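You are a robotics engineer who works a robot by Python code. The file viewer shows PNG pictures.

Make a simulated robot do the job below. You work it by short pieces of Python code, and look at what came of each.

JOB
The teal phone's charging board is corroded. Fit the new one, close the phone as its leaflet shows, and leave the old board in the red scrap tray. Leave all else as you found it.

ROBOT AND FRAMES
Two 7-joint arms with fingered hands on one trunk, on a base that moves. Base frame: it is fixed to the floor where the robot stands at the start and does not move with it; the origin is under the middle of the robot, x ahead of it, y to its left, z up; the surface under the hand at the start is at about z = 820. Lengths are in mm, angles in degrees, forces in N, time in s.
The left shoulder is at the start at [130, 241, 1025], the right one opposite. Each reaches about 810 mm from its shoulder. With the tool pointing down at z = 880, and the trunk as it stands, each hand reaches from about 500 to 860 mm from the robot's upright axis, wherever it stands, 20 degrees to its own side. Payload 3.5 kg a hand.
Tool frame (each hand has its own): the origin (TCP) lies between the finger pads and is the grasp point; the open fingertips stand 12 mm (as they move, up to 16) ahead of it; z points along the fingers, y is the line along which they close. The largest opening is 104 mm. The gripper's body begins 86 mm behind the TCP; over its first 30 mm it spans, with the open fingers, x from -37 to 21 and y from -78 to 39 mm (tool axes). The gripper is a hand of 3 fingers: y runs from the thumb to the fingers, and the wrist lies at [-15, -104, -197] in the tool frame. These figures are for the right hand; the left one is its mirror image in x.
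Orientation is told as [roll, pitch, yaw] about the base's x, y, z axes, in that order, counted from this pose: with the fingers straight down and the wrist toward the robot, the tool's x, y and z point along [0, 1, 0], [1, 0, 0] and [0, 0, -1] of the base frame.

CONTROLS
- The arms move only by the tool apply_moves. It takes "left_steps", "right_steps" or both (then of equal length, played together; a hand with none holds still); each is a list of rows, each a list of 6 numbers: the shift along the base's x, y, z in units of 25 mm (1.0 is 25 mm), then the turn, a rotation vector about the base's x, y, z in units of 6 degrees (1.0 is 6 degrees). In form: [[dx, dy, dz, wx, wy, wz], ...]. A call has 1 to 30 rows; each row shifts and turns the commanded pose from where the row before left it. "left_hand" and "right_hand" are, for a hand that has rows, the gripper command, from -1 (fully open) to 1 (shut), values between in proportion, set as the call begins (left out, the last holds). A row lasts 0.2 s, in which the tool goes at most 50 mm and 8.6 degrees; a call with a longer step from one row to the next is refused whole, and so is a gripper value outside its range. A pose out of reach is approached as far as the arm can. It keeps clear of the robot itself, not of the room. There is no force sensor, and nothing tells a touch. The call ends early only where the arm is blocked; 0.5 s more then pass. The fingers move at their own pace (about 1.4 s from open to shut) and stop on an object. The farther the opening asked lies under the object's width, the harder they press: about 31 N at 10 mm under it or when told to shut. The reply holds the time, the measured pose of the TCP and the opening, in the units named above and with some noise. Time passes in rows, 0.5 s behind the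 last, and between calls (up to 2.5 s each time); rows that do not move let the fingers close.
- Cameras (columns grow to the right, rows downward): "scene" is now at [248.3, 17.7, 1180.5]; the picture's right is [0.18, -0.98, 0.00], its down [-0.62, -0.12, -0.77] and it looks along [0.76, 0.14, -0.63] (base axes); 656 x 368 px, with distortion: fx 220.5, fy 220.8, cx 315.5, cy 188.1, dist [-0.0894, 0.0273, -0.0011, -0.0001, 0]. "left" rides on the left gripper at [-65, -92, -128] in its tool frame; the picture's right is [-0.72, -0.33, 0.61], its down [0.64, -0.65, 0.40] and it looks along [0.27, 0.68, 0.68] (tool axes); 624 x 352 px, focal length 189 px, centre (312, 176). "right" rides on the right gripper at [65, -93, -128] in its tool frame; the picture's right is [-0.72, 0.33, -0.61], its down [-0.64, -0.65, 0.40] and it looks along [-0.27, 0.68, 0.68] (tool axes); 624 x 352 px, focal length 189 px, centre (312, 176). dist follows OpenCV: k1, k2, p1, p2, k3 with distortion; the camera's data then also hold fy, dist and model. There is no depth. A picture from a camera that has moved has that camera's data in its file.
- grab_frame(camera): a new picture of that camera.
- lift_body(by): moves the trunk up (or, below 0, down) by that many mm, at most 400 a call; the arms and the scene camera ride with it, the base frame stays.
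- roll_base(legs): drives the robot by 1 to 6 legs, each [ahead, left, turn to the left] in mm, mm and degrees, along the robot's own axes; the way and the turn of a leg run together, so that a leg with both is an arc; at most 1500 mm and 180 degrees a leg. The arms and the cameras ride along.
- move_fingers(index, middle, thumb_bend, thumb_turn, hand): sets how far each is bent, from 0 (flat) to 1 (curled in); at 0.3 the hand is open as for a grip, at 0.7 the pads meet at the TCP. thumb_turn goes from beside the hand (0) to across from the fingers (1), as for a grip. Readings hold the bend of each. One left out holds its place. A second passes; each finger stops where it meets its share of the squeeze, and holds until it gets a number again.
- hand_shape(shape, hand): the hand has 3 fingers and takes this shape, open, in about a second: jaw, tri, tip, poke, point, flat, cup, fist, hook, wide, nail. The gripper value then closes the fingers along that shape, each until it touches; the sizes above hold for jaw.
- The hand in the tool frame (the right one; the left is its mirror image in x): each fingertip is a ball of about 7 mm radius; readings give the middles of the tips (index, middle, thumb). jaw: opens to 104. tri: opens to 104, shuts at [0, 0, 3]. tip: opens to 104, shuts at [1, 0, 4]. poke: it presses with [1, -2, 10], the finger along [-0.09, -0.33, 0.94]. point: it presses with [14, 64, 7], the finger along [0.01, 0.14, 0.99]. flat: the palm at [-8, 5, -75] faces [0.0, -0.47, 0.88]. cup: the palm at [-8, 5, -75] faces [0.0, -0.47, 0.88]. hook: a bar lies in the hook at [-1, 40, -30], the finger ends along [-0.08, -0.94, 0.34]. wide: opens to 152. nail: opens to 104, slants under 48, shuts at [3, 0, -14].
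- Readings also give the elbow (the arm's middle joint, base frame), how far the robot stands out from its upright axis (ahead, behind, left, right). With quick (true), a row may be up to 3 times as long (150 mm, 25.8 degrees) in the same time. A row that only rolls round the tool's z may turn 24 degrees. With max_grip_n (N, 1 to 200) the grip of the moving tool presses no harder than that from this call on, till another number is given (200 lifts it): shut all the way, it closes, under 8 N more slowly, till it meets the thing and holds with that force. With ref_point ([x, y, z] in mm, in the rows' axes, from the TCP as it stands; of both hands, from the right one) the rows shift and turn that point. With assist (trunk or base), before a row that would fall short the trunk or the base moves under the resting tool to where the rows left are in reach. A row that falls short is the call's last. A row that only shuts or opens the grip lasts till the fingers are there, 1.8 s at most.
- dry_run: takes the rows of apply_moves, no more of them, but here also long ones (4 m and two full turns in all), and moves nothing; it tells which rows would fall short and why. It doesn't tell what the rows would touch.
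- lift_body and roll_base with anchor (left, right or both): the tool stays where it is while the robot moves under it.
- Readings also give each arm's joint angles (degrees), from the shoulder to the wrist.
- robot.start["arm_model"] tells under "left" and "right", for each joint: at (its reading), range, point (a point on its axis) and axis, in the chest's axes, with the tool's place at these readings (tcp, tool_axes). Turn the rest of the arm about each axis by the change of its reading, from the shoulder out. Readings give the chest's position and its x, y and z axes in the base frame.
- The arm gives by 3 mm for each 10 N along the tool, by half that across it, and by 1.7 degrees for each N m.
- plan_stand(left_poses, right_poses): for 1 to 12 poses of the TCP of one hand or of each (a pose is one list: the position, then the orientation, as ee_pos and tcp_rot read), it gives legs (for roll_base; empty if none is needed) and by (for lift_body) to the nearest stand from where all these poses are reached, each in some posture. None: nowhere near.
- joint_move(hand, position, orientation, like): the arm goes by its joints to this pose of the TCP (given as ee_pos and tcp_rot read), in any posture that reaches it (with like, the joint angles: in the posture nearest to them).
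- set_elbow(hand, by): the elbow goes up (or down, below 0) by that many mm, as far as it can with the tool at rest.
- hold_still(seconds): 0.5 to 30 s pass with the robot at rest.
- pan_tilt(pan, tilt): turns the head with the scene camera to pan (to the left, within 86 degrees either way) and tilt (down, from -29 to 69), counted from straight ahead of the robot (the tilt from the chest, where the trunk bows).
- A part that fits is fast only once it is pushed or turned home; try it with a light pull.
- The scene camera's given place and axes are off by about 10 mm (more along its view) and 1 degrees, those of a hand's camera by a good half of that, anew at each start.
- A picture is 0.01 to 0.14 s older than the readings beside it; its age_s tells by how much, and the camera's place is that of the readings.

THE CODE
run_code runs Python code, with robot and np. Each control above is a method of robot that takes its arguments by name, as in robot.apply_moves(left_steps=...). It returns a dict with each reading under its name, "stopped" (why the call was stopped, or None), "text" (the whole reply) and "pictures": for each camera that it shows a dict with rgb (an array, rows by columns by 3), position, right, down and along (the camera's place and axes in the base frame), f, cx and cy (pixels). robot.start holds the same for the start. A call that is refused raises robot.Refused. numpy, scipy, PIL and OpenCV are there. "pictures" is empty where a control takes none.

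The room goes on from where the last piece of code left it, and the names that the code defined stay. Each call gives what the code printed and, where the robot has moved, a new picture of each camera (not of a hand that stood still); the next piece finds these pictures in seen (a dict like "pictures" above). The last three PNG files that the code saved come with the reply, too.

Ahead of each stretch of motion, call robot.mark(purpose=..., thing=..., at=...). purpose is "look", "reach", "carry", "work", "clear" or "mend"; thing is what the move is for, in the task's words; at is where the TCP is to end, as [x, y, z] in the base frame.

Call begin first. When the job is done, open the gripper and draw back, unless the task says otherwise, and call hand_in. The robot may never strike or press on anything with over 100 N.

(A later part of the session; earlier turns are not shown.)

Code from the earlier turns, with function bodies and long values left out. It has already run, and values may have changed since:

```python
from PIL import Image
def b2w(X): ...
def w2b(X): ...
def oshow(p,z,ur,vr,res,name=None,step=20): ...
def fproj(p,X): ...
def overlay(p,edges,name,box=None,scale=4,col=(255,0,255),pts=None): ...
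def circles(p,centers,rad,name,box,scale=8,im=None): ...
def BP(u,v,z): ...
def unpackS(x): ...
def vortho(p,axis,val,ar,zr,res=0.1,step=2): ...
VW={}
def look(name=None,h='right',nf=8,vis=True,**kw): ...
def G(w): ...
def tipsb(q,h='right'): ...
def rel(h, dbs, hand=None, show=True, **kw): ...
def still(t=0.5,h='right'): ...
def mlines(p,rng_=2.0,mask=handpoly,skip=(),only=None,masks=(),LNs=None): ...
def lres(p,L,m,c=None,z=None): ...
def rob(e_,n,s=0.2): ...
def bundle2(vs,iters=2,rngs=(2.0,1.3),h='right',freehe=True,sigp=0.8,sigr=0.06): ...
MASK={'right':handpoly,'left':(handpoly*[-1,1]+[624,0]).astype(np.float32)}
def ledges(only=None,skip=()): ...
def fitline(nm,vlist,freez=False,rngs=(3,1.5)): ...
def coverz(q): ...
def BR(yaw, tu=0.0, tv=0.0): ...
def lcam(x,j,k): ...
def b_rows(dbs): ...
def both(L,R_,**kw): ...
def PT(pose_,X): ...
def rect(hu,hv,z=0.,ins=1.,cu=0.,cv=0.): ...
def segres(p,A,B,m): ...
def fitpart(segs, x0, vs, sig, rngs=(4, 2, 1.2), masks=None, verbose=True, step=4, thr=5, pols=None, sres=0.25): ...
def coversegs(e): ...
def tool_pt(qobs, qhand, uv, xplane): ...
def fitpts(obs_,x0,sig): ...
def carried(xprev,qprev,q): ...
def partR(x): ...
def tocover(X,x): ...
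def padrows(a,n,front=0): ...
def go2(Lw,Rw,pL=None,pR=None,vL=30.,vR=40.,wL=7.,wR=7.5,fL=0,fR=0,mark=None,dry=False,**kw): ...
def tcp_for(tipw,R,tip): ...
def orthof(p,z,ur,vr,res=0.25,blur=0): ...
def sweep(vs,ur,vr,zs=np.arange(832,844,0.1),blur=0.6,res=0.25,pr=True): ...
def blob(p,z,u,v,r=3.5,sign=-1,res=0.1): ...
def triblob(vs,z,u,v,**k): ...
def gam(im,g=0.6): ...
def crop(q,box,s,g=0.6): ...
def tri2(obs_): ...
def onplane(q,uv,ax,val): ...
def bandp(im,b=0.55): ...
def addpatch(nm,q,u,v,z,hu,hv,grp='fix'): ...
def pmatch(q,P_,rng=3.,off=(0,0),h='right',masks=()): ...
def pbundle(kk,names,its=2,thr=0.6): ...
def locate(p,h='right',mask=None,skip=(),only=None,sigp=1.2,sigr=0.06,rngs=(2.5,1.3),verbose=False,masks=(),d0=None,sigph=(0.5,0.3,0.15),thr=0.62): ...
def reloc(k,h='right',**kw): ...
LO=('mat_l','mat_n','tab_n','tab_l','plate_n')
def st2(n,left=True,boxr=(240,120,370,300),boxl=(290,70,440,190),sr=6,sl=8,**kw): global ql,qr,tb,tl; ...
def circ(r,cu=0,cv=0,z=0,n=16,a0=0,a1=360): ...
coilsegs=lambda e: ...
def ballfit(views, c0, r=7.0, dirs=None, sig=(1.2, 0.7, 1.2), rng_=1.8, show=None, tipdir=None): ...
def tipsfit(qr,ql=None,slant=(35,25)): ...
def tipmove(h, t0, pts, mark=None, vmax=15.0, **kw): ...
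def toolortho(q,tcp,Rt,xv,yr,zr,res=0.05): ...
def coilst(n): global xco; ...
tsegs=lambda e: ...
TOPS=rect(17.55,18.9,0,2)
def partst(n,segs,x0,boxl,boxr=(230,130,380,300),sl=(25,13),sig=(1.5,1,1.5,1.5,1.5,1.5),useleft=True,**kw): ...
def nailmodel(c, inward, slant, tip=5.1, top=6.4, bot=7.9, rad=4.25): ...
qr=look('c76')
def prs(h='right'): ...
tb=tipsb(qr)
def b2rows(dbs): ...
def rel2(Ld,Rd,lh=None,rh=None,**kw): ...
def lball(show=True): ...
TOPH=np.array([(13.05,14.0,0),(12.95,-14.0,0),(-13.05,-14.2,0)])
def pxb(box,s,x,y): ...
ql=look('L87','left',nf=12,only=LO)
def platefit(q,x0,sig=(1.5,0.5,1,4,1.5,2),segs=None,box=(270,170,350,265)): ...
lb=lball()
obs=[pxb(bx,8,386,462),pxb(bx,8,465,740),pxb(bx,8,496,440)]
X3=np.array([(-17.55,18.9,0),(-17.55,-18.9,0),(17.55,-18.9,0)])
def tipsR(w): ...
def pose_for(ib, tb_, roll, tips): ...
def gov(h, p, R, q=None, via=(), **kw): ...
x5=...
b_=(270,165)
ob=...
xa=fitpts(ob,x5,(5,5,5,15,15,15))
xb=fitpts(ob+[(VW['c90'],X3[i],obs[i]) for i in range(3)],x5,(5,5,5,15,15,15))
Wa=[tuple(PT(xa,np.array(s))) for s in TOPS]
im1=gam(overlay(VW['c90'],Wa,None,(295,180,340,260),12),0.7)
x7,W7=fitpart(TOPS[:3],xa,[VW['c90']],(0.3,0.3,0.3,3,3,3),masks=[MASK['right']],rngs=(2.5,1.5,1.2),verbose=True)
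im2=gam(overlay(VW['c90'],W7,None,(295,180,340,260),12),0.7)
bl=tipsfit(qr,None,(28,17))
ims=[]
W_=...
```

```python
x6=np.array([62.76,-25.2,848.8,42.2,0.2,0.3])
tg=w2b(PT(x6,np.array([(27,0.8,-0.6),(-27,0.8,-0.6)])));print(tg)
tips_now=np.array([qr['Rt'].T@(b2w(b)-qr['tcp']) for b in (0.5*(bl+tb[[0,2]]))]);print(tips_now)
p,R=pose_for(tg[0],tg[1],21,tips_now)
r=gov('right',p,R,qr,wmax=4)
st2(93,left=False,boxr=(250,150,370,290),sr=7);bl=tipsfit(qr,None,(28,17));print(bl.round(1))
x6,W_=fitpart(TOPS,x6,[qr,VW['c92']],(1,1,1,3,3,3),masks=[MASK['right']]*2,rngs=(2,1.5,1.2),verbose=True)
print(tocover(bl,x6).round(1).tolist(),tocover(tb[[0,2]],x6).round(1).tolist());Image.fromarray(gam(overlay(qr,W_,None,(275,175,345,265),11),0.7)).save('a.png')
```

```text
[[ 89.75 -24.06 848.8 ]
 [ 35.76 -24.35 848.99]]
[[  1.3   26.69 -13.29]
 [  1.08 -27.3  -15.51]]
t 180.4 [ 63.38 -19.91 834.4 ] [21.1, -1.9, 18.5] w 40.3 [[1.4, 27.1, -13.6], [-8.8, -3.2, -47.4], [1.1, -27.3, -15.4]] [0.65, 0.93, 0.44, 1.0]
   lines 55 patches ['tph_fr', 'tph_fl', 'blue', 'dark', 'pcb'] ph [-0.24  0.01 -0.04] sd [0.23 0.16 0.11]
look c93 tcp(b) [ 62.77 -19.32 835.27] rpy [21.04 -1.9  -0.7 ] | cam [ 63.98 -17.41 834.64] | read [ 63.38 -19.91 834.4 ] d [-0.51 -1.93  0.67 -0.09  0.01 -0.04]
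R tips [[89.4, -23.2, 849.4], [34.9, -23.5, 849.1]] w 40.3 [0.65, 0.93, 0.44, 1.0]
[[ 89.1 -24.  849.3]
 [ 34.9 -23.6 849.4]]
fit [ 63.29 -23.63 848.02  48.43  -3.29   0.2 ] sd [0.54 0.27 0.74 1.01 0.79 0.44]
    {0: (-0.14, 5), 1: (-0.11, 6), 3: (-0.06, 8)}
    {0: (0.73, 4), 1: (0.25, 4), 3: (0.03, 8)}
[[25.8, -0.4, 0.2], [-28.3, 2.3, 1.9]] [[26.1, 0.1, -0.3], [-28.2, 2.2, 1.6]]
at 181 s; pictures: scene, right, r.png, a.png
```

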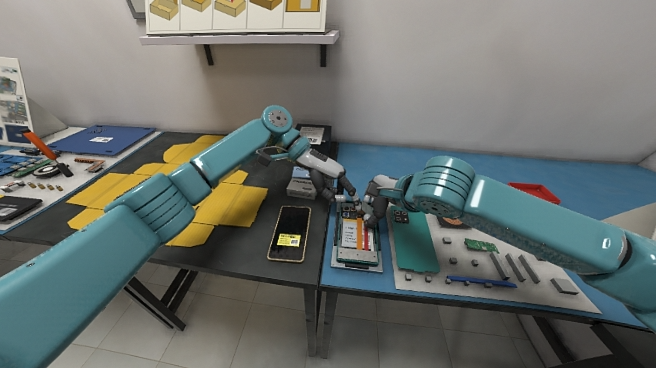

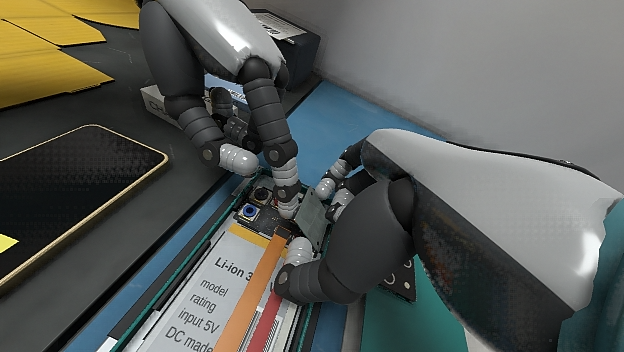

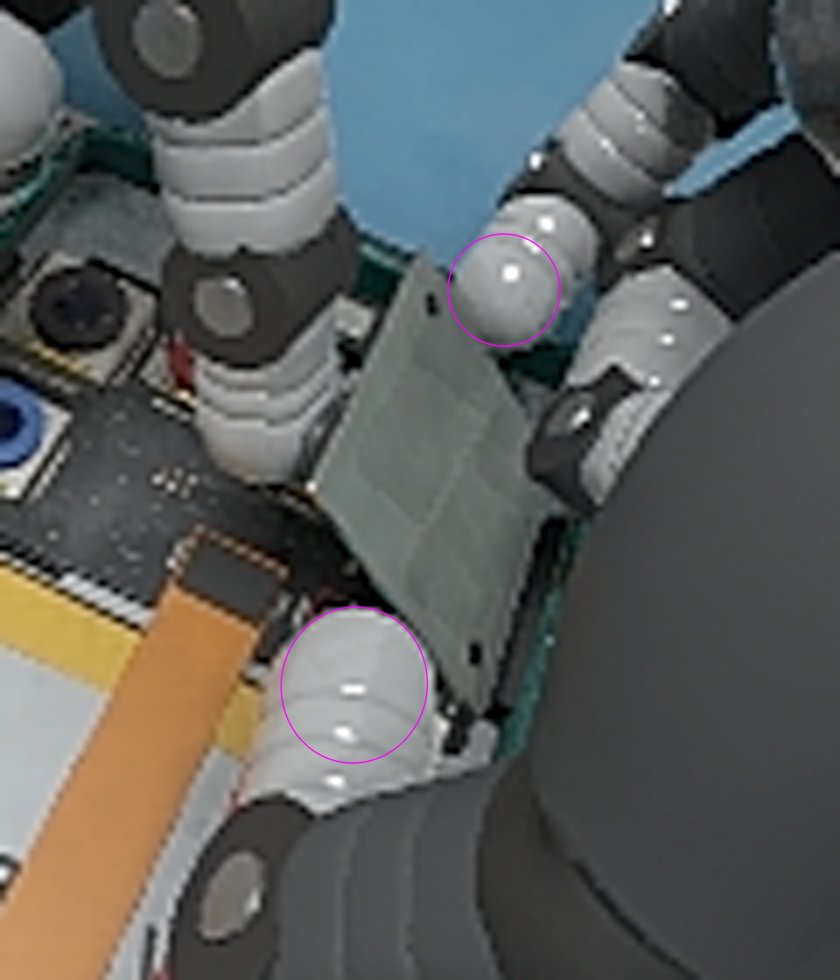

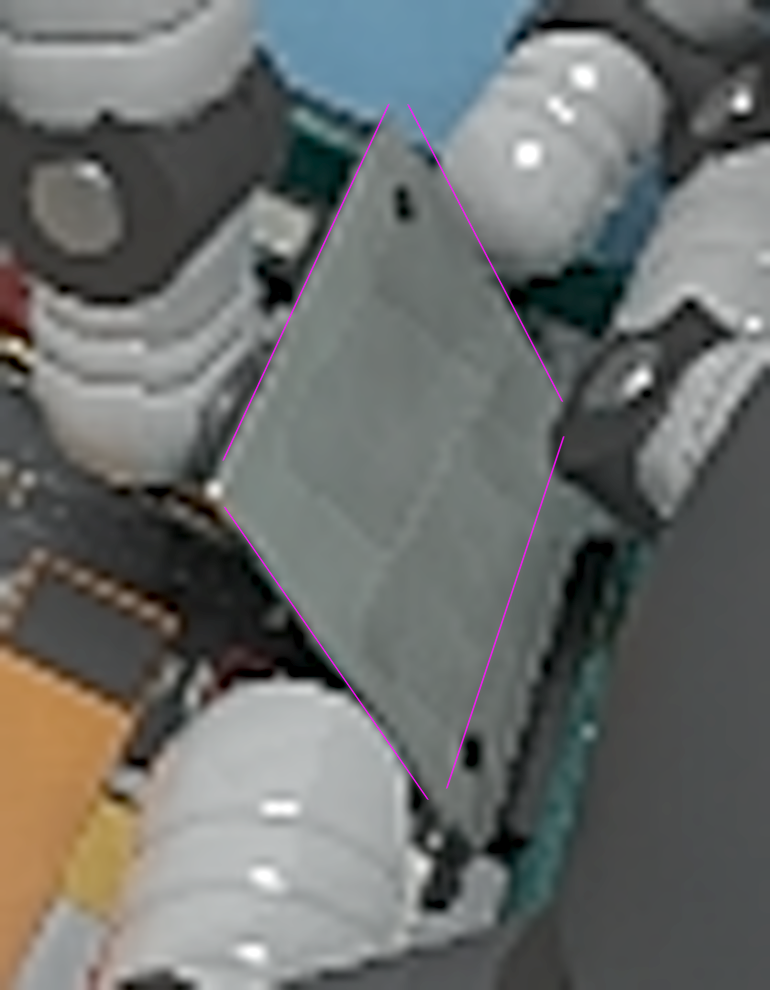

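```python
b_=(275,175)
ob=[(qr,(-17.55,18.9,0),pxb(b_,11,212,492)),(qr,(17.55,18.9,0),pxb(b_,11,393,108)),(qr,(-17.55,-18.9,0),pxb(b_,11,480,866)),
    (qr,TOPH[0],pxb(b_,11,404,203)),(qr,TOPH[2],pxb(b_,11,471,751))]
xa=fitpts(ob,[62.76,-25.2,848.8,42.2,0.2,0.3],(2,2,2,8,8,8))
SG=[((-17.55,-5,0),(-17.55,16.9,0)),((17.55,-10,0),(17.55,8,0)),((-15.55,-18.9,0),(5,-18.9,0)),TOPS[3]]
x6,W_=fitpart(SG,xa,[qr],(1,1,1,3,3,3),rngs=(1.5,1.2),verbose=True,step=3)
for x in (xa,x6): print(tocover(bl,x).round(1).tolist(),tocover(tb[[0,2]],x).round(1).tolist())
Image.fromarray(gam(overlay(qr,W_,None,(275,175,345,265),11),0.7)).save('a.png')
```

```text
pts [ 61.17 -25.42 849.06  42.43   1.3   -0.43] 0.5540907113709472
fit [ 60.99 -25.18 849.28  41.77   1.12   0.2 ] sd [0.54 0.12 0.77 0.42 0.52 0.51]
    {0: (-0.01, 7), 1: (-0.03, 5), 2: (0.02, 7), 3: (-0.04, 10)}
[[27.9, 1.8, -0.5], [-26.3, 1.0, -1.3]] [[28.2, 2.4, -0.9], [-26.2, 0.9, -1.6]]
[[28.1, 1.2, -0.3], [-26.1, 1.0, -1.4]] [[28.4, 1.8, -0.8], [-26.0, 0.9, -1.7]]
at 181 s; pictures: a.png
```

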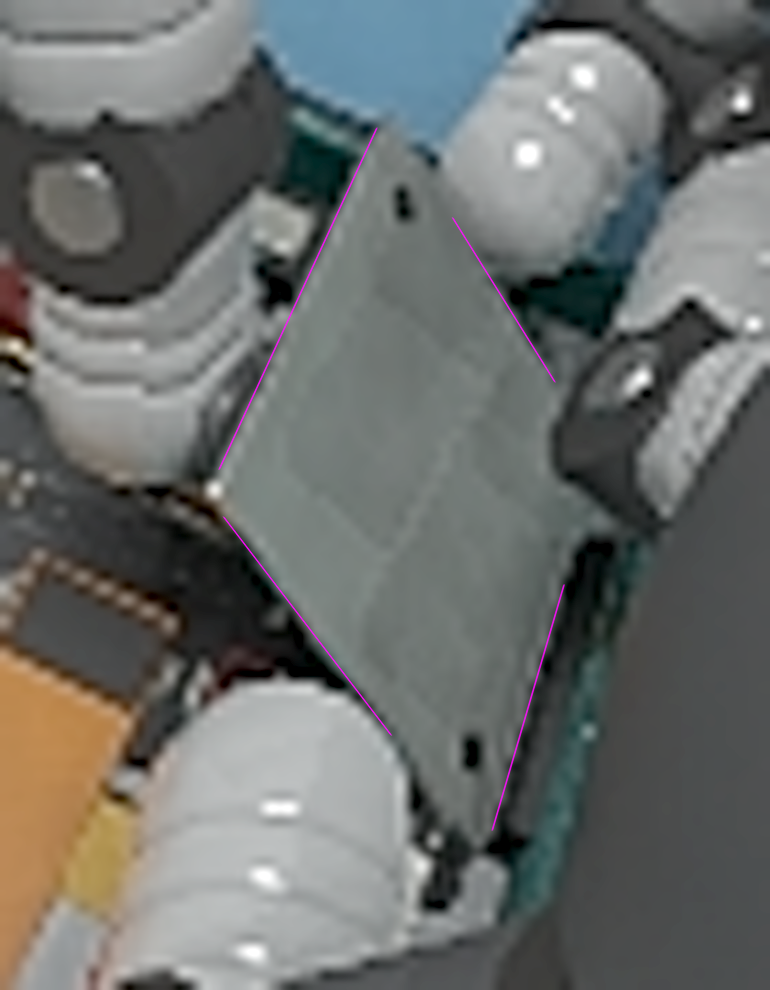

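```python
r=rel('right',[(-0.6,-0.5,0.5),(0,0,0),(0,0,0),(0,0,0)],hand=G(27),max_grip_n=4)
st2(94,left=False,boxr=(250,150,370,290),sr=7);bl=tipsfit(qr,None,(26,15));print(bl.round(1))
x6,W_=fitpart(SG,x6,[qr],(1,1,1,3,3,3),rngs=(2,1.5,1.2),verbose=True,step=3)
print(tocover(bl,x6).round(1).tolist(),tocover(tb[[0,2]],x6).round(1).tolist())
Image.fromarray(gam(overlay(qr,W_,None,(275,175,345,265),11),0.7)).save('a.png')
```

```text
t 182.6 stop None [ 62.94 -19.97 835.5 ] [21.1, -1.9, 18.6] w 31.8 [[1.8, 23.3, -13.6], [-9.3, -3.8, -54.5], [1.6, -24.1, -14.9]]
   lines 56 patches ['tph_fr', 'tph_fl', 'blue', 'dark', 'pcb'] ph [-0.17 -0.08 -0.03] sd [0.23 0.16 0.12]
look c94 tcp(b) [ 61.66 -19.49 835.42] rpy [21.04 -1.93 -0.72] | cam [ 61.79 -19.33 834.42] | read [ 62.94 -19.97 835.5 ] d [-0.07  0.04  1.03 -0.07  0.   -0.04]
R tips [[84.5, -23.0, 849.5], [37.0, -23.0, 849.1]] w 31.8 [0.7, 0.97, 0.5, 1.0]
[[ 84.  -23.6 849.3]
 [ 37.  -23.  849.3]]
fit [ 60.82 -24.72 849.38  41.06   1.87   1.03] sd [0.58 0.13 0.78 0.44 0.72 0.57]
    {0: (-0.0, 3), 1: (-0.12, 5), 2: (-0.01, 6), 3: (-0.04, 10)}
[[23.2, 1.0, 0.0], [-23.7, 1.1, -2.1]] [[23.6, 1.6, -0.2], [-23.7, 0.9, -2.2]]
at 183 s; pictures: scene, right, r.png, a.png
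```

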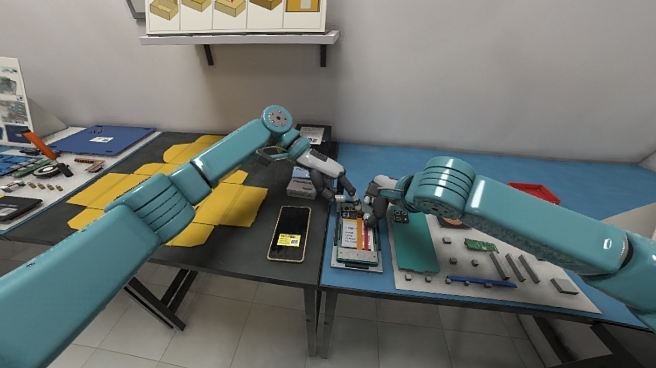

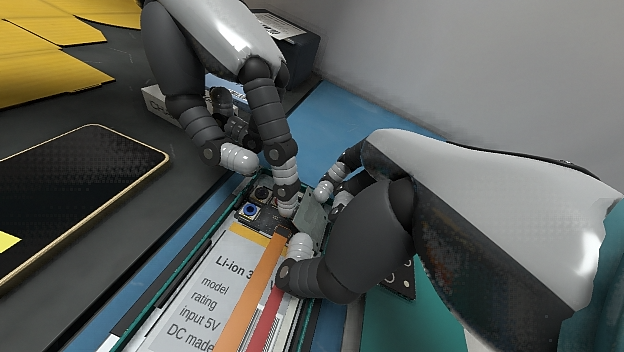

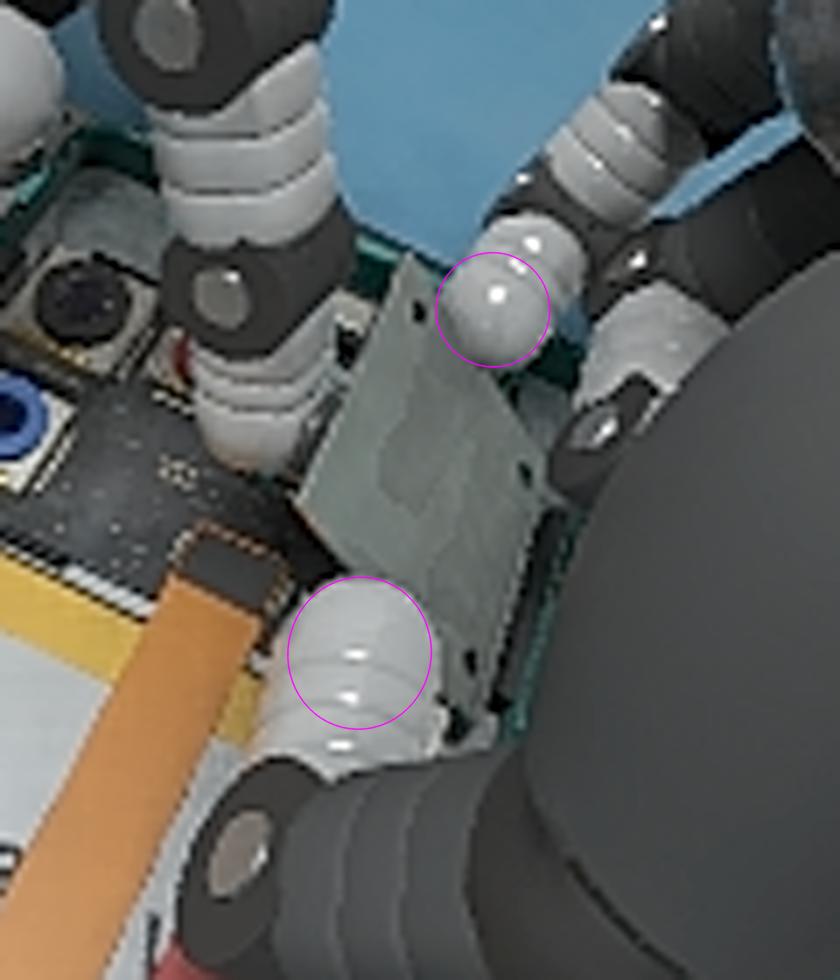

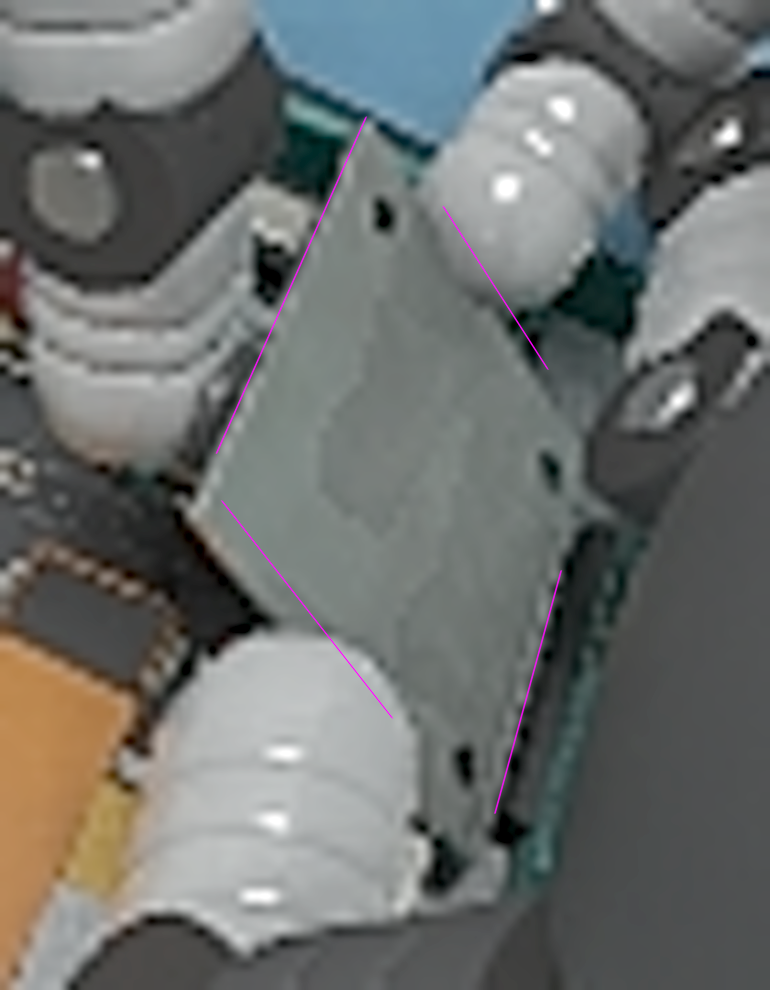

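```python
ob=[(qr,(-17.55,18.9,0),pxb(b_,11,190,513)),(qr,(17.55,18.9,0),pxb(b_,11,366,120)),(qr,(-17.55,-18.9,0),pxb(b_,11,472,880)),
    (qr,TOPH[0],pxb(b_,11,384,214)),(qr,TOPH[1],pxb(b_,11,549,467)),(qr,TOPH[2],pxb(b_,11,464,765))]
xa=fitpts(ob,x6,(3,3,3,8,8,8))
SG2=[((-17.55,5,0),(-17.55,17.5,0)),((17.55,-14,0),(17.55,-4,0)),((-15.55,-18.9,0),(8,-18.9,0)),TOPS[3]]
x6,W_=fitpart(SG2,xa,[qr],(1,1,1,3,3,3),rngs=(1.5,1.2),verbose=True,step=2)
for x in (xa,x6): print(tocover(bl,x).round(1).tolist(),tocover(tb[[0,2]],x).round(1).tolist())
Image.fromarray(gam(overlay(qr,W_,None,(275,175,345,265),11),0.7)).save('a.png')
```

```text
pts [ 58.46 -24.8  849.38  41.58   1.1    0.77] 0.5514690870383071
fit [ 58.4  -24.77 849.38  40.91   0.73   1.14] sd [0.56 0.13 0.81 0.44 0.4  0.55]
    {0: (-0.01, 6), 1: (-0.02, 3), 2: (0.02, 12), 3: (-0.02, 16)}
[[25.6, 1.0, -0.3], [-21.4, 1.3, -1.8]] [[26.0, 1.5, -0.5], [-21.4, 1.1, -1.9]]
[[25.6, 0.7, -0.3], [-21.3, 1.5, -1.7]] [[26.1, 1.3, -0.5], [-21.3, 1.3, -1.8]]
at 183 s; pictures: a.png
```

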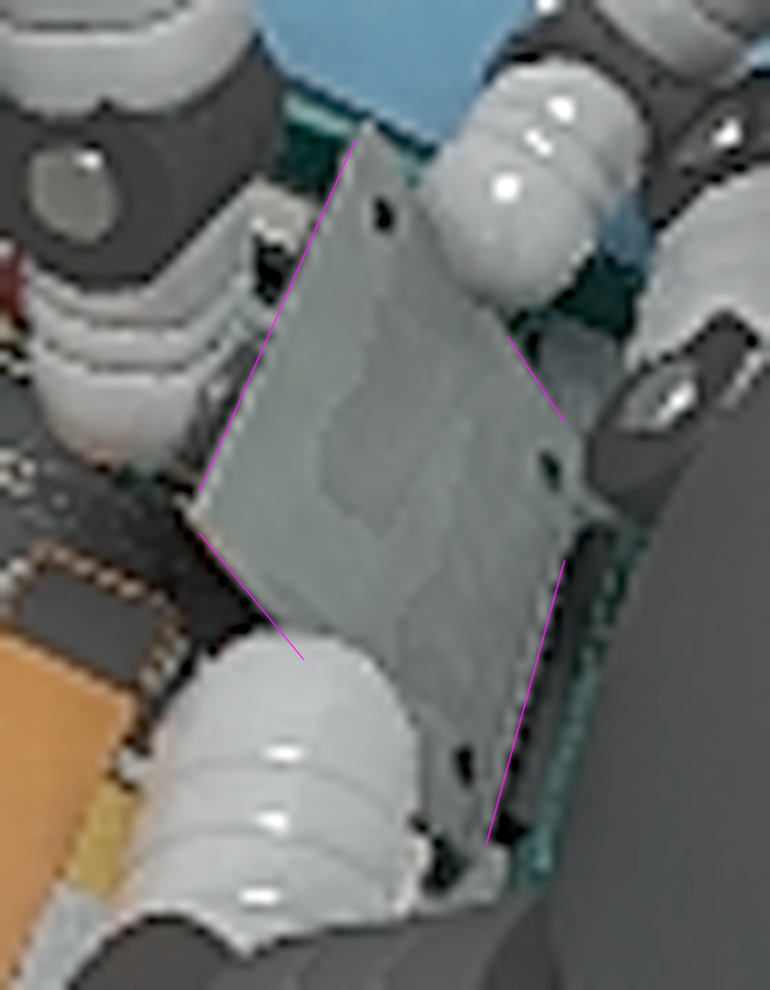

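```python
q16=look('c94b',nf=24)
ims=[crop(q,(300,178,336,222),18,1.0) for q in (VW['c93'],q16)]
ims=[np.clip((i.astype(float)-70)*2.0,0,255).astype(np.uint8) for i in ims]
Image.fromarray(np.hstack(ims)).save('a.png')
ql=look('L94','left',nf=16,only=LO)
W_=[tuple(PT(x6,np.array(s))) for s in TOPS]
im=gam(overlay(ql,W_,None,(270,115,350,190),12),0.8)
circles(ql,b2w(bl),7,'l.png',(270,115,350,190),12,im)
```

```text
lines 56 patches ['tph_fr', 'tph_fl', 'blue', 'dark', 'pcb'] ph [-0.17 -0.08 -0.03] sd [0.23 0.16 0.12]
look c94b tcp(b) [ 61.66 -19.49 835.42] rpy [21.04 -1.93 -0.72] | cam [ 61.79 -19.33 834.42] | read [ 62.94 -19.97 835.5 ] d [-0.07  0.04  1.03 -0.07  0.   -0.04]
   lines 106 patches ['lab', 'scrNL', 'tph_nr', 'holeL', 'holeM'] ph [ 0.29 -0.45  0.09] sd [0.26 0.18 0.36]
look L94 tcp(b) [ 67.54  55.73 841.4 ] rpy [-14.96 -11.82 -90.  ] | cam [ 67.66  57.12 840.31] | read [ 67.73  56.53 839.6 ] d [ 0.12 -1.55  1.13  0.04 -0.02  0.1 ]
at 183 s; pictures: a.png, l.png
```

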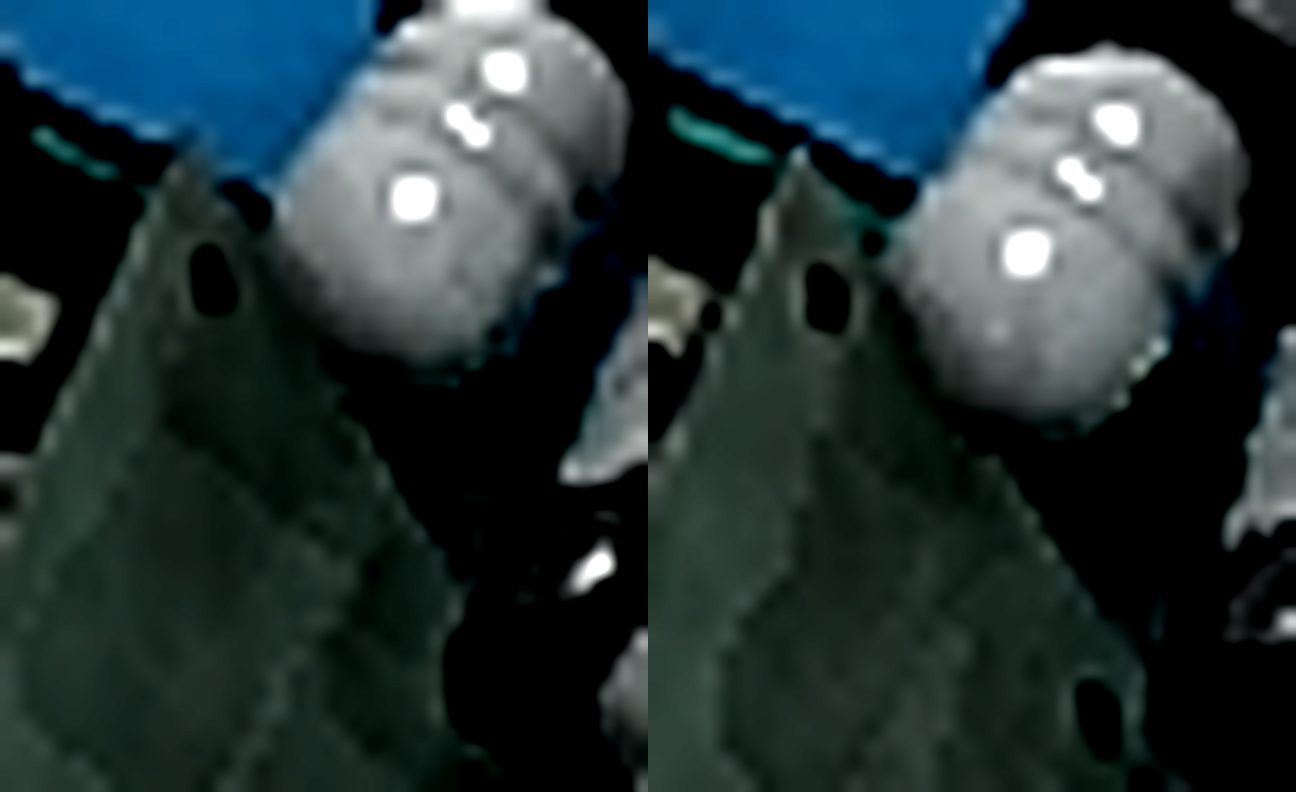

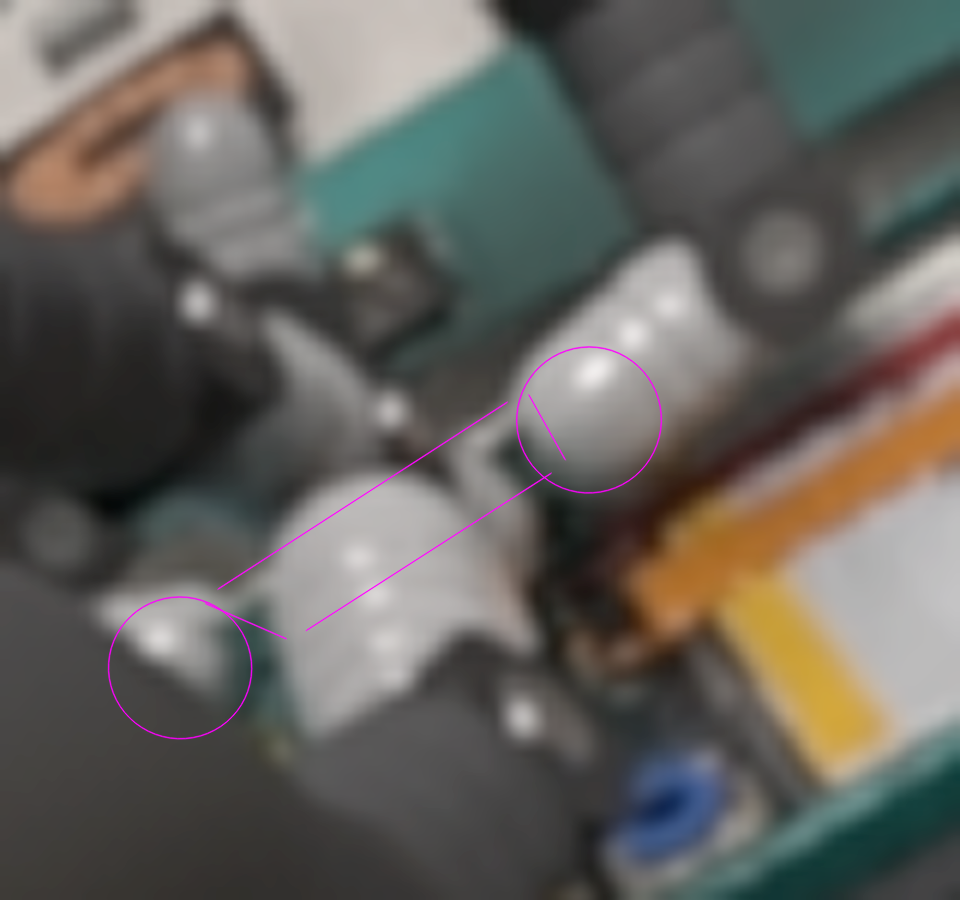

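```python
robot.mark(purpose='carry',thing='top plate',at=[float(a) for a in BP(62,-19,848)])
rel2([(0,3,0),(0,6,0),(0,7,0),(0,4,0)],[(0,0,0),(0,0.3,1.5),(0,0.5,4.5),(0,0,6)])
st2(95,left=False,boxr=(250,150,370,290),sr=7)
Image.fromarray(crop(qr,(275,175,345,265),11,0.7)).save('a.png')
```

```text
t 183.9 [ 69.36  75.77 841.4 ] [-15.0, -11.9, -70.8] w 0.0 [[-14.0, 61.7, 0.3], [9.0, -7.1, -57.8], [-17.4, 30.8, -26.8]] [0.29, 1.0, 0.98, 0.87]
t 183.9 [ 63.08 -18.96 844.8 ] [21.1, -1.9, 18.6] w 26.4 [[2.3, 20.2, -13.8], [-7.5, -3.4, -48.3], [2.3, -20.7, -14.7]] [0.71, 0.94, 0.5, 1.0]
   lines 59 patches ['tph_fr', 'tph_fl', 'blue', 'red', 'pcb'] ph [ 0.18 -0.21 -0.01] sd [0.24 0.2  0.14]
look c95 tcp(b) [ 63.61 -20.06 846.27] rpy [21.05 -1.93 -0.59] | cam [ 63.81 -20.95 846.7 ] | read [ 63.08 -18.96 844.8 ] d [-0.5   0.91 -0.42 -0.04 -0.   -0.02]
R tips [[83.3, -23.1, 860.7], [42.4, -23.0, 860.1]] w 26.4 [0.71, 0.94, 0.5, 1.0]
at 184 s; pictures: scene, right, left, r.png, a.png
```

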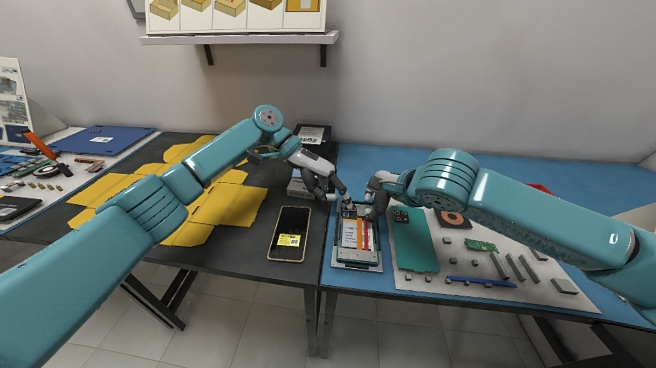

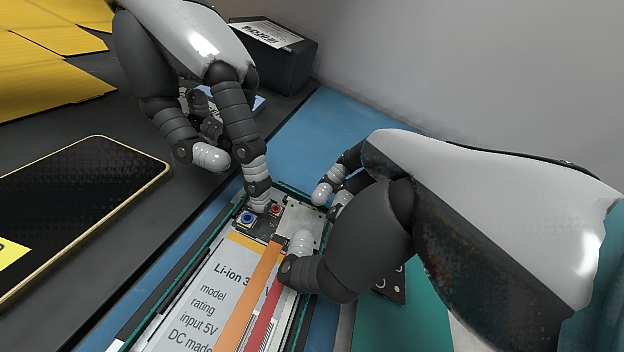

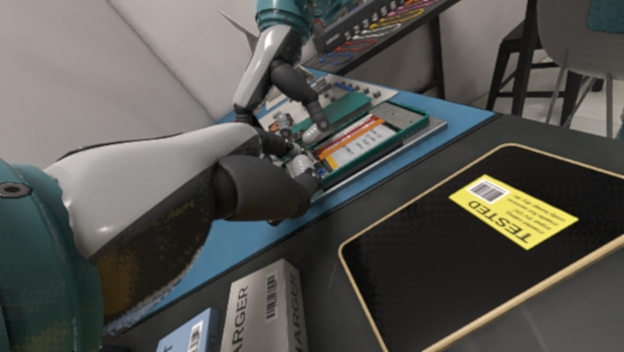

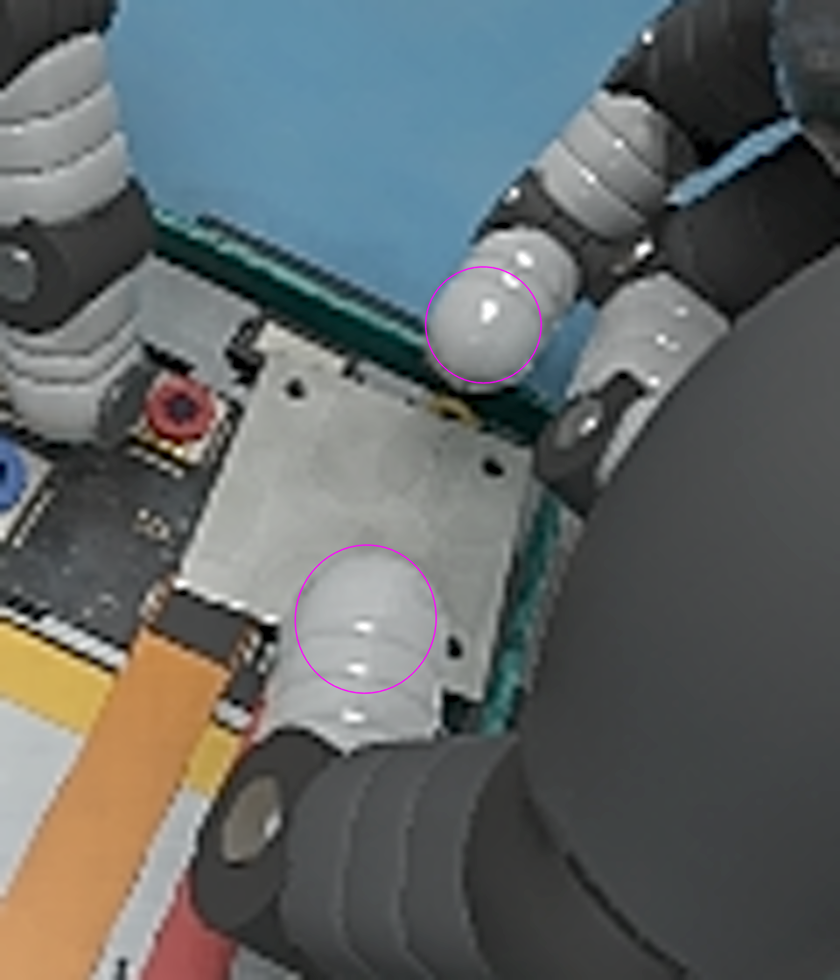

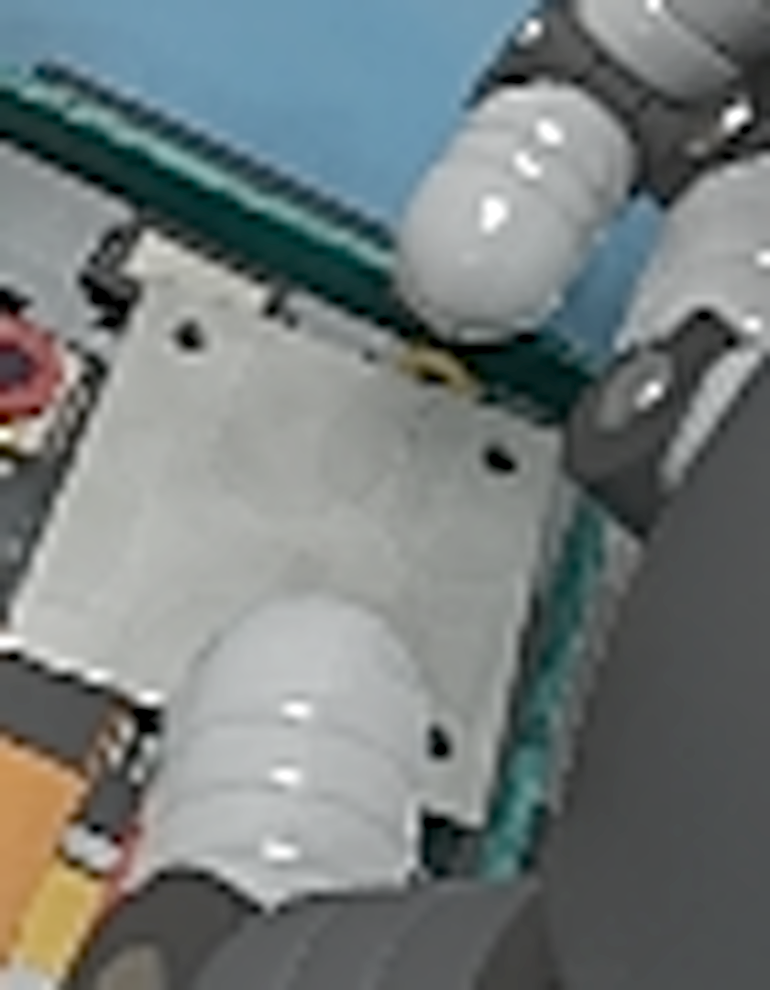

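```python
for k in ['c83','c84','c85','c86','c87','c88','c89','c90','c91','c92','c93','c94','c95']:
    s=VW[k]['state'];print(k,s['time_s'],'L',s['left_fingertips'][0],w2b(np.array(s['left_ee_pos'])).round(1),'R',s['right_width'],s['right_fingertips'],s['right_bend'])
ql=look('L95','left',nf=8,only=LO)
im=oshow(qr,838.4,(25,100),(-50,40),0.1,'b.png',10)
```

```text
c83 165.0 L [-13.9, 63.3, 0.0] [ 65.9  67.2 823.4] R 42.4 [[0.7, 27.9, -14.1], [-8.8, -4.7, -47.7], [1.2, -28.9, -15.3]] [0.63, 0.93, 0.42, 1.0]
c84 166.7 L [-13.9, 61.2, 0.1] [ 68.7  60.5 831.2] R 42.4 [[0.7, 27.9, -14.1], [-8.8, -4.7, -47.7], [1.2, -28.9, -15.3]] [0.63, 0.93, 0.42, 1.0]
c85 167.7 L [-13.2, 62.3, 0.0] [ 68.6  62.3 835.1] R 39.6 [[1.5, 27.0, -12.8], [-8.8, -4.7, -47.7], [2.3, -27.8, -14.8]] [0.65, 0.93, 0.43, 1.0]
c86 169.9 L [-13.2, 62.5, 0.1] [ 68.6  62.5 834.6] R 31.4 [[1.5, 22.8, -13.9], [-9.0, -2.1, -55.1], [1.2, -24.0, -14.4]] [0.7, 0.98, 0.5, 1.0]
c87 171.4 L [-14.0, 62.5, 0.2] [ 68.3  77.3 841.1] R 22.3 [[2.3, 17.8, -13.7], [-9.2, -3.7, -48.0], [2.7, -20.3, -15.6]] [0.72, 0.94, 0.5, 1.0]
c88 172.7 L [-14.0, 62.5, 0.2] [ 66.9  66.4 825.7] R 41.6 [[1.1, 28.2, -13.9], [-9.2, -3.7, -48.0], [1.4, -27.7, -15.0]] [0.64, 0.93, 0.42, 1.0]
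c89 174.8 L [-14.0, 62.5, 0.2] [ 67.7  56.  839.5] R 41.6 [[1.1, 28.2, -13.9], [-9.2, -3.7, -48.0], [1.4, -27.7, -15.0]] [0.64, 0.93, 0.42, 1.0]
c90 174.8 L [-14.0, 62.5, 0.2] [ 67.7  56.  839.5] R 41.6 [[1.1, 28.2, -13.9], [-9.2, -3.7, -48.0], [1.4, -27.7, -15.0]] [0.64, 0.93, 0.42, 1.0]
c91 177.4 L [-14.0, 62.5, 0.2] [ 67.8  56.3 839.6] R 40.2 [[1.4, 27.1, -13.6], [-8.8, -3.2, -47.4], [1.1, -27.3, -15.4]] [0.65, 0.93, 0.44, 1.0]
c92 179.3 L [-14.0, 62.5, 0.2] [ 67.7  56.4 839.6] R 40.2 [[1.4, 27.1, -13.6], [-8.8, -3.2, -47.4], [1.1, -27.3, -15.4]] [0.65, 0.93, 0.44, 1.0]
c93 180.4 L [-14.0, 62.5, 0.2] [ 67.7  56.3 839.7] R 40.3 [[1.4, 27.1, -13.6], [-8.8, -3.2, -47.4], [1.1, -27.3, -15.4]] [0.65, 0.93, 0.44, 1.0]
c94 182.6 L [-14.0, 61.7, 0.3] [ 67.7  56.5 839.6] R 31.8 [[1.8, 23.3, -13.6], [-9.3, -3.8, -54.5], [1.6, -24.1, -14.9]] [0.7, 0.97, 0.5, 1.0]
c95 183.9 L [-14.0, 61.7, 0.3] [ 69.4  75.8 841.4] R 26.4 [[2.3, 20.2, -13.8], [-7.5, -3.4, -48.3], [2.3, -20.7, -14.7]] [0.71, 0.94, 0.5, 1.0]
   lines 91 patches ['lab', 'lab2', 'scrNL', 'tph_fr', 'tph_nr', 'holeL', 'holeM'] ph [ 0.29 -0.49  0.14] sd [0.17 0.14 0.14]
look L95 tcp(b) [ 68.44  75.31 841.77] rpy [-14.94 -11.87 -89.99] | cam [ 69.26  76.93 841.38] | read [ 69.36  75.77 841.4 ] d [-0.39 -1.99  0.48  0.07 -0.03  0.05]
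at 184 s; pictures: b.png
```

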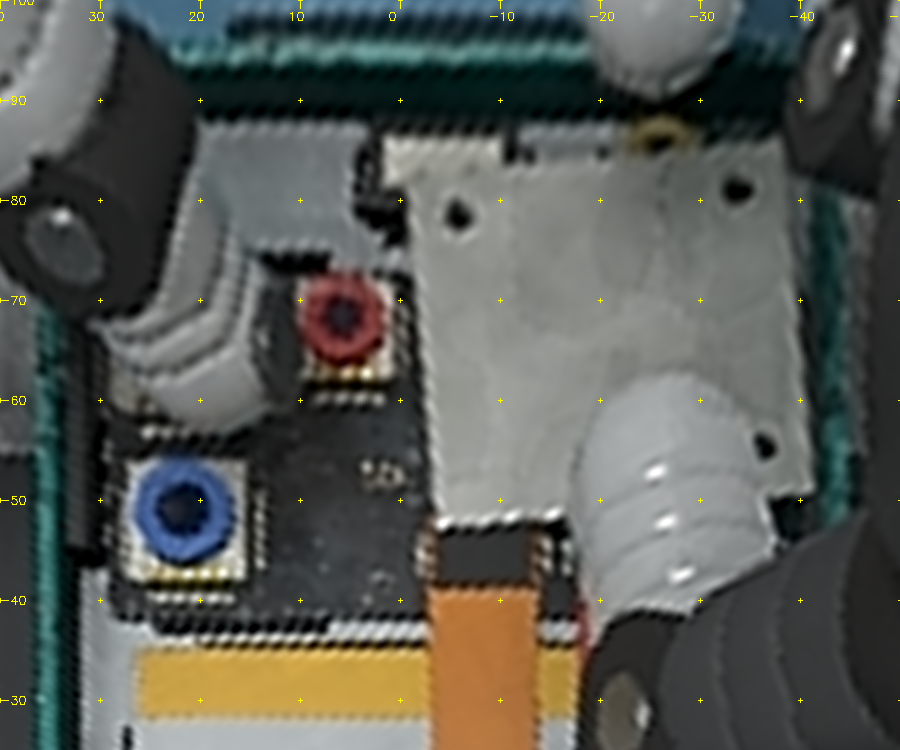

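```python
ims=[]
for k,L in (('c95','L95'),('c93','L94'),('c88','L88'),('c87','L87')):
    q=VW[k];t=tipsb(VW[L],'left')[0]+[0,0.8,0];uv=fproj(q,b2w(t)[None])[0];bx=(int(uv[0])-15,int(uv[1])-18,int(uv[0])+15,int(uv[1])+14)
    im=crop(q,bx,14,0.8);circles(q,b2w(t)[None],7,'t.png',bx,14,im.copy());ims.append(np.vstack([im,np.array(Image.open('t.png').convert('RGB'))]))
Image.fromarray(np.hstack(ims)).save('a.png')
ims=[]
for k in ('c76','c81'):
    q=VW[k];t=tipsb(VW['L'+k[1:]],'left')[[0,2]]+[0,0.8,0];uv=fproj(q,b2w(t)).mean(0);bx=(int(uv[0])-35,int(uv[1])-30,int(uv[0])+35,int(uv[1])+30)
    im=crop(q,bx,10,0.7);circles(q,b2w(t),7,'t.png',bx,10,im.copy());ims.append(np.vstack([im,np.array(Image.open('t.png').convert('RGB'))]))
Image.fromarray(np.hstack(ims)).save('b.png')
import os;os.remove('t.png')
```

```text
at 184 s; pictures: a.png, b.png
```

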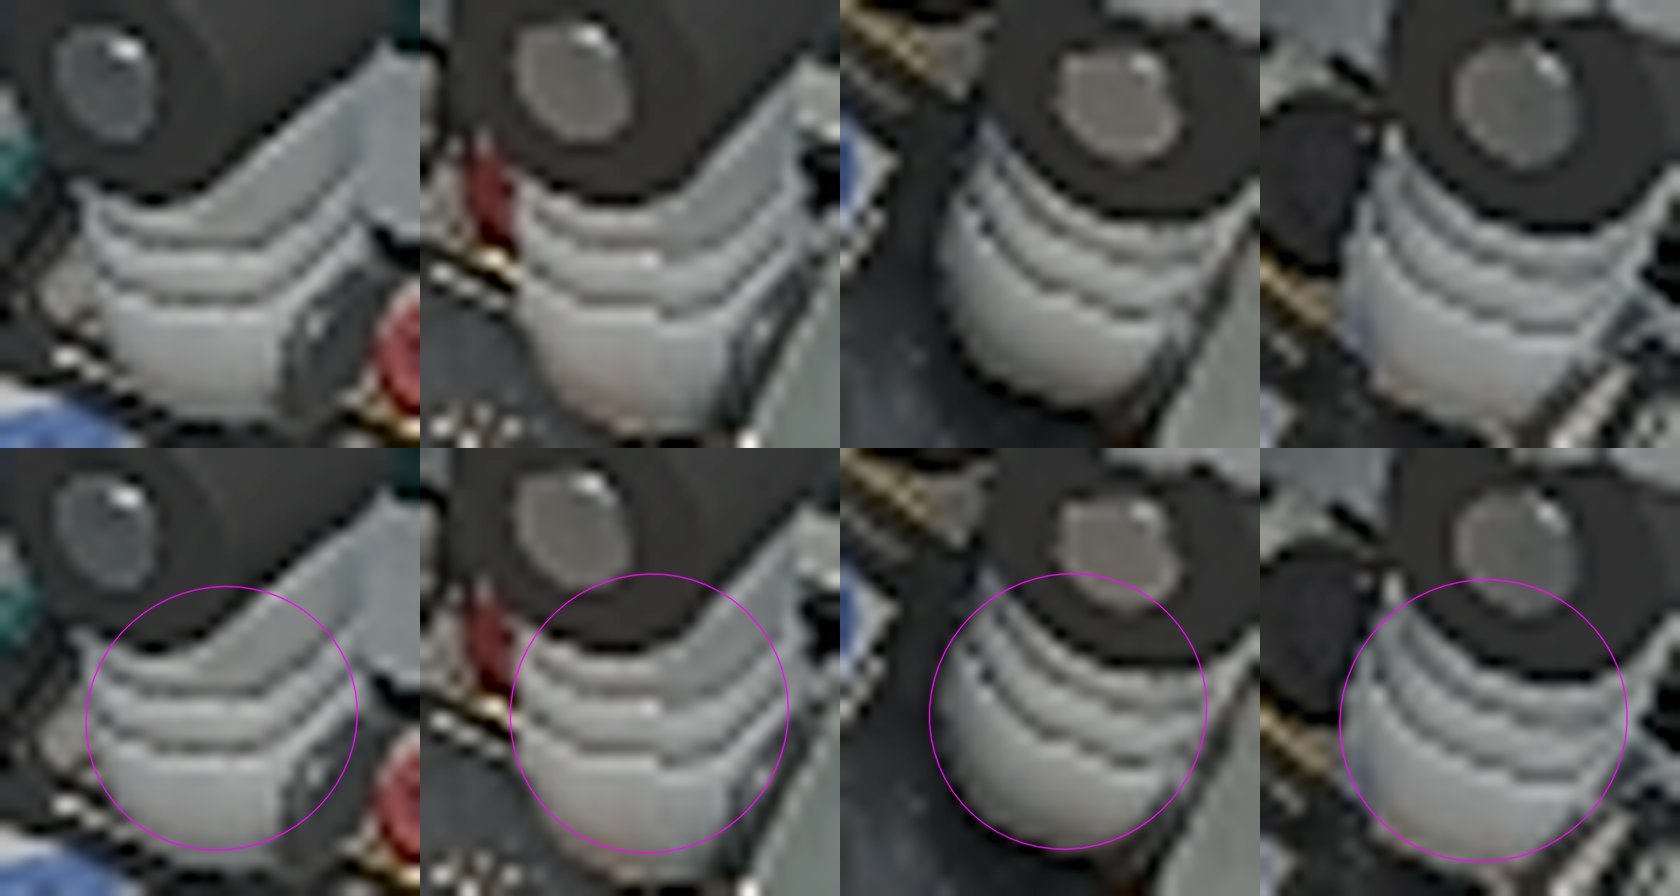

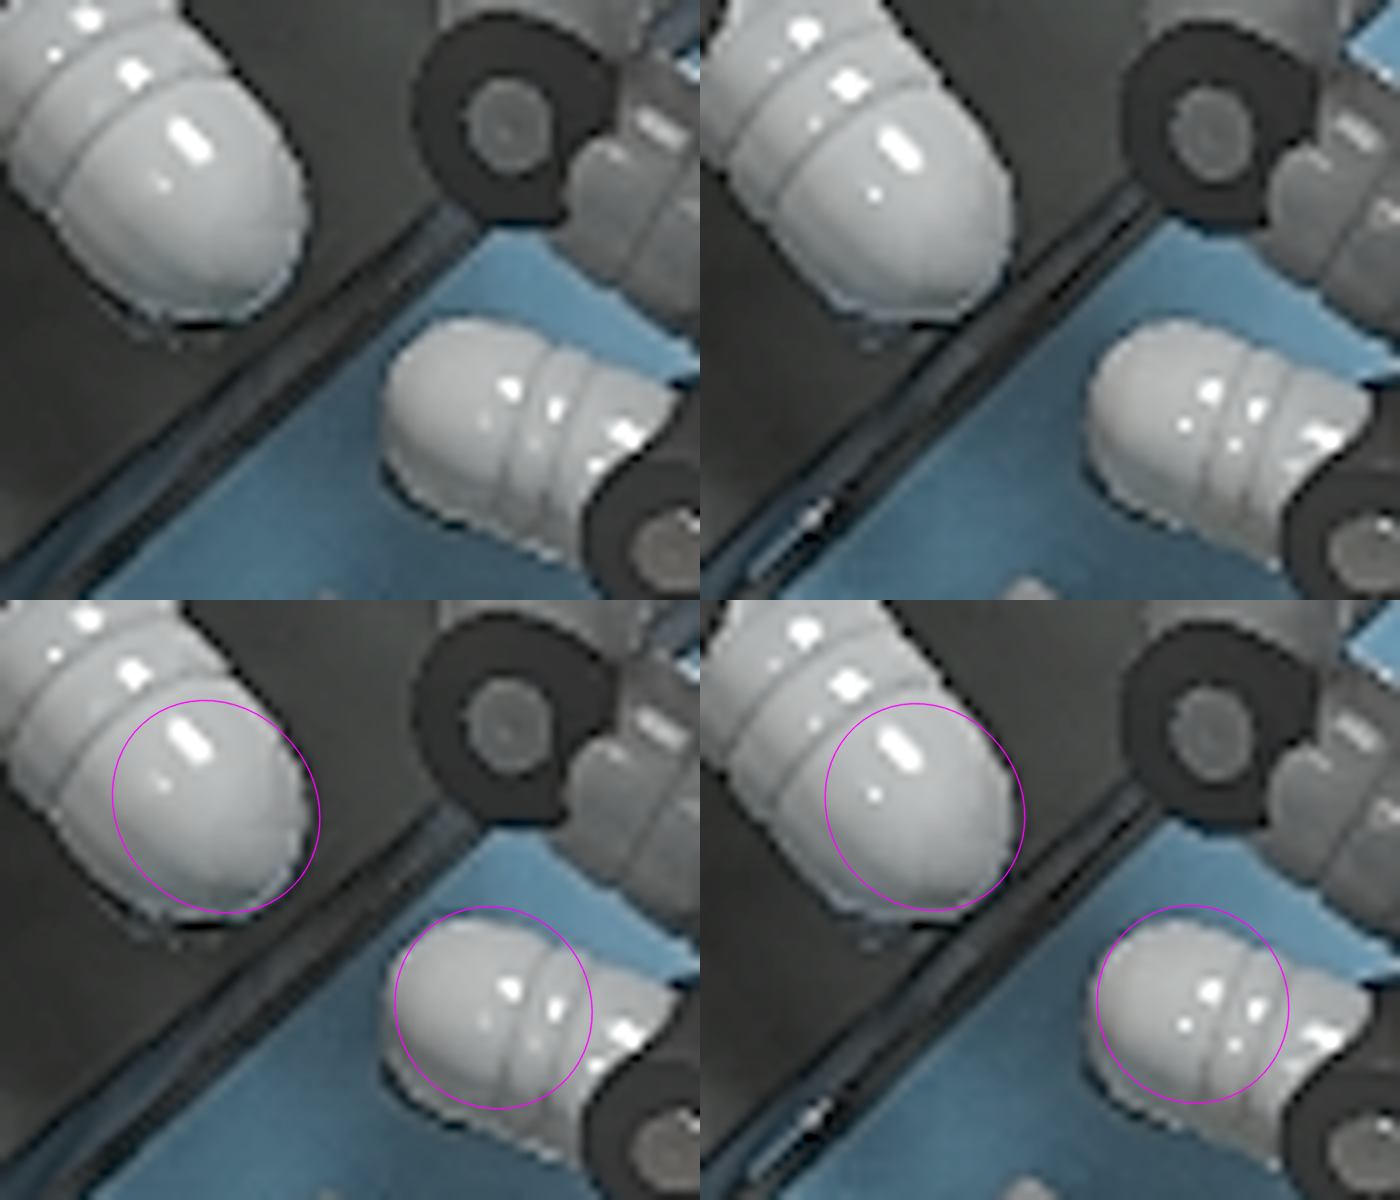

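```python
ims=[gam(oshow(VW[k],834.8,(30,95),(-50,10),0.13,None,10),0.5) for k in ['c81','c90','c91','c93']]
Image.fromarray(np.vstack([np.hstack(ims[:2]),np.hstack(ims[2:])])).save('a.png')
ims=[vortho(VW[k],'v',-41.7,(30,95),(826,846),0.06) for k in ['c90','c93']]
Image.fromarray(np.vstack(ims)).save('b.png')
```

```text
at 184 s; pictures: a.png, b.png
```

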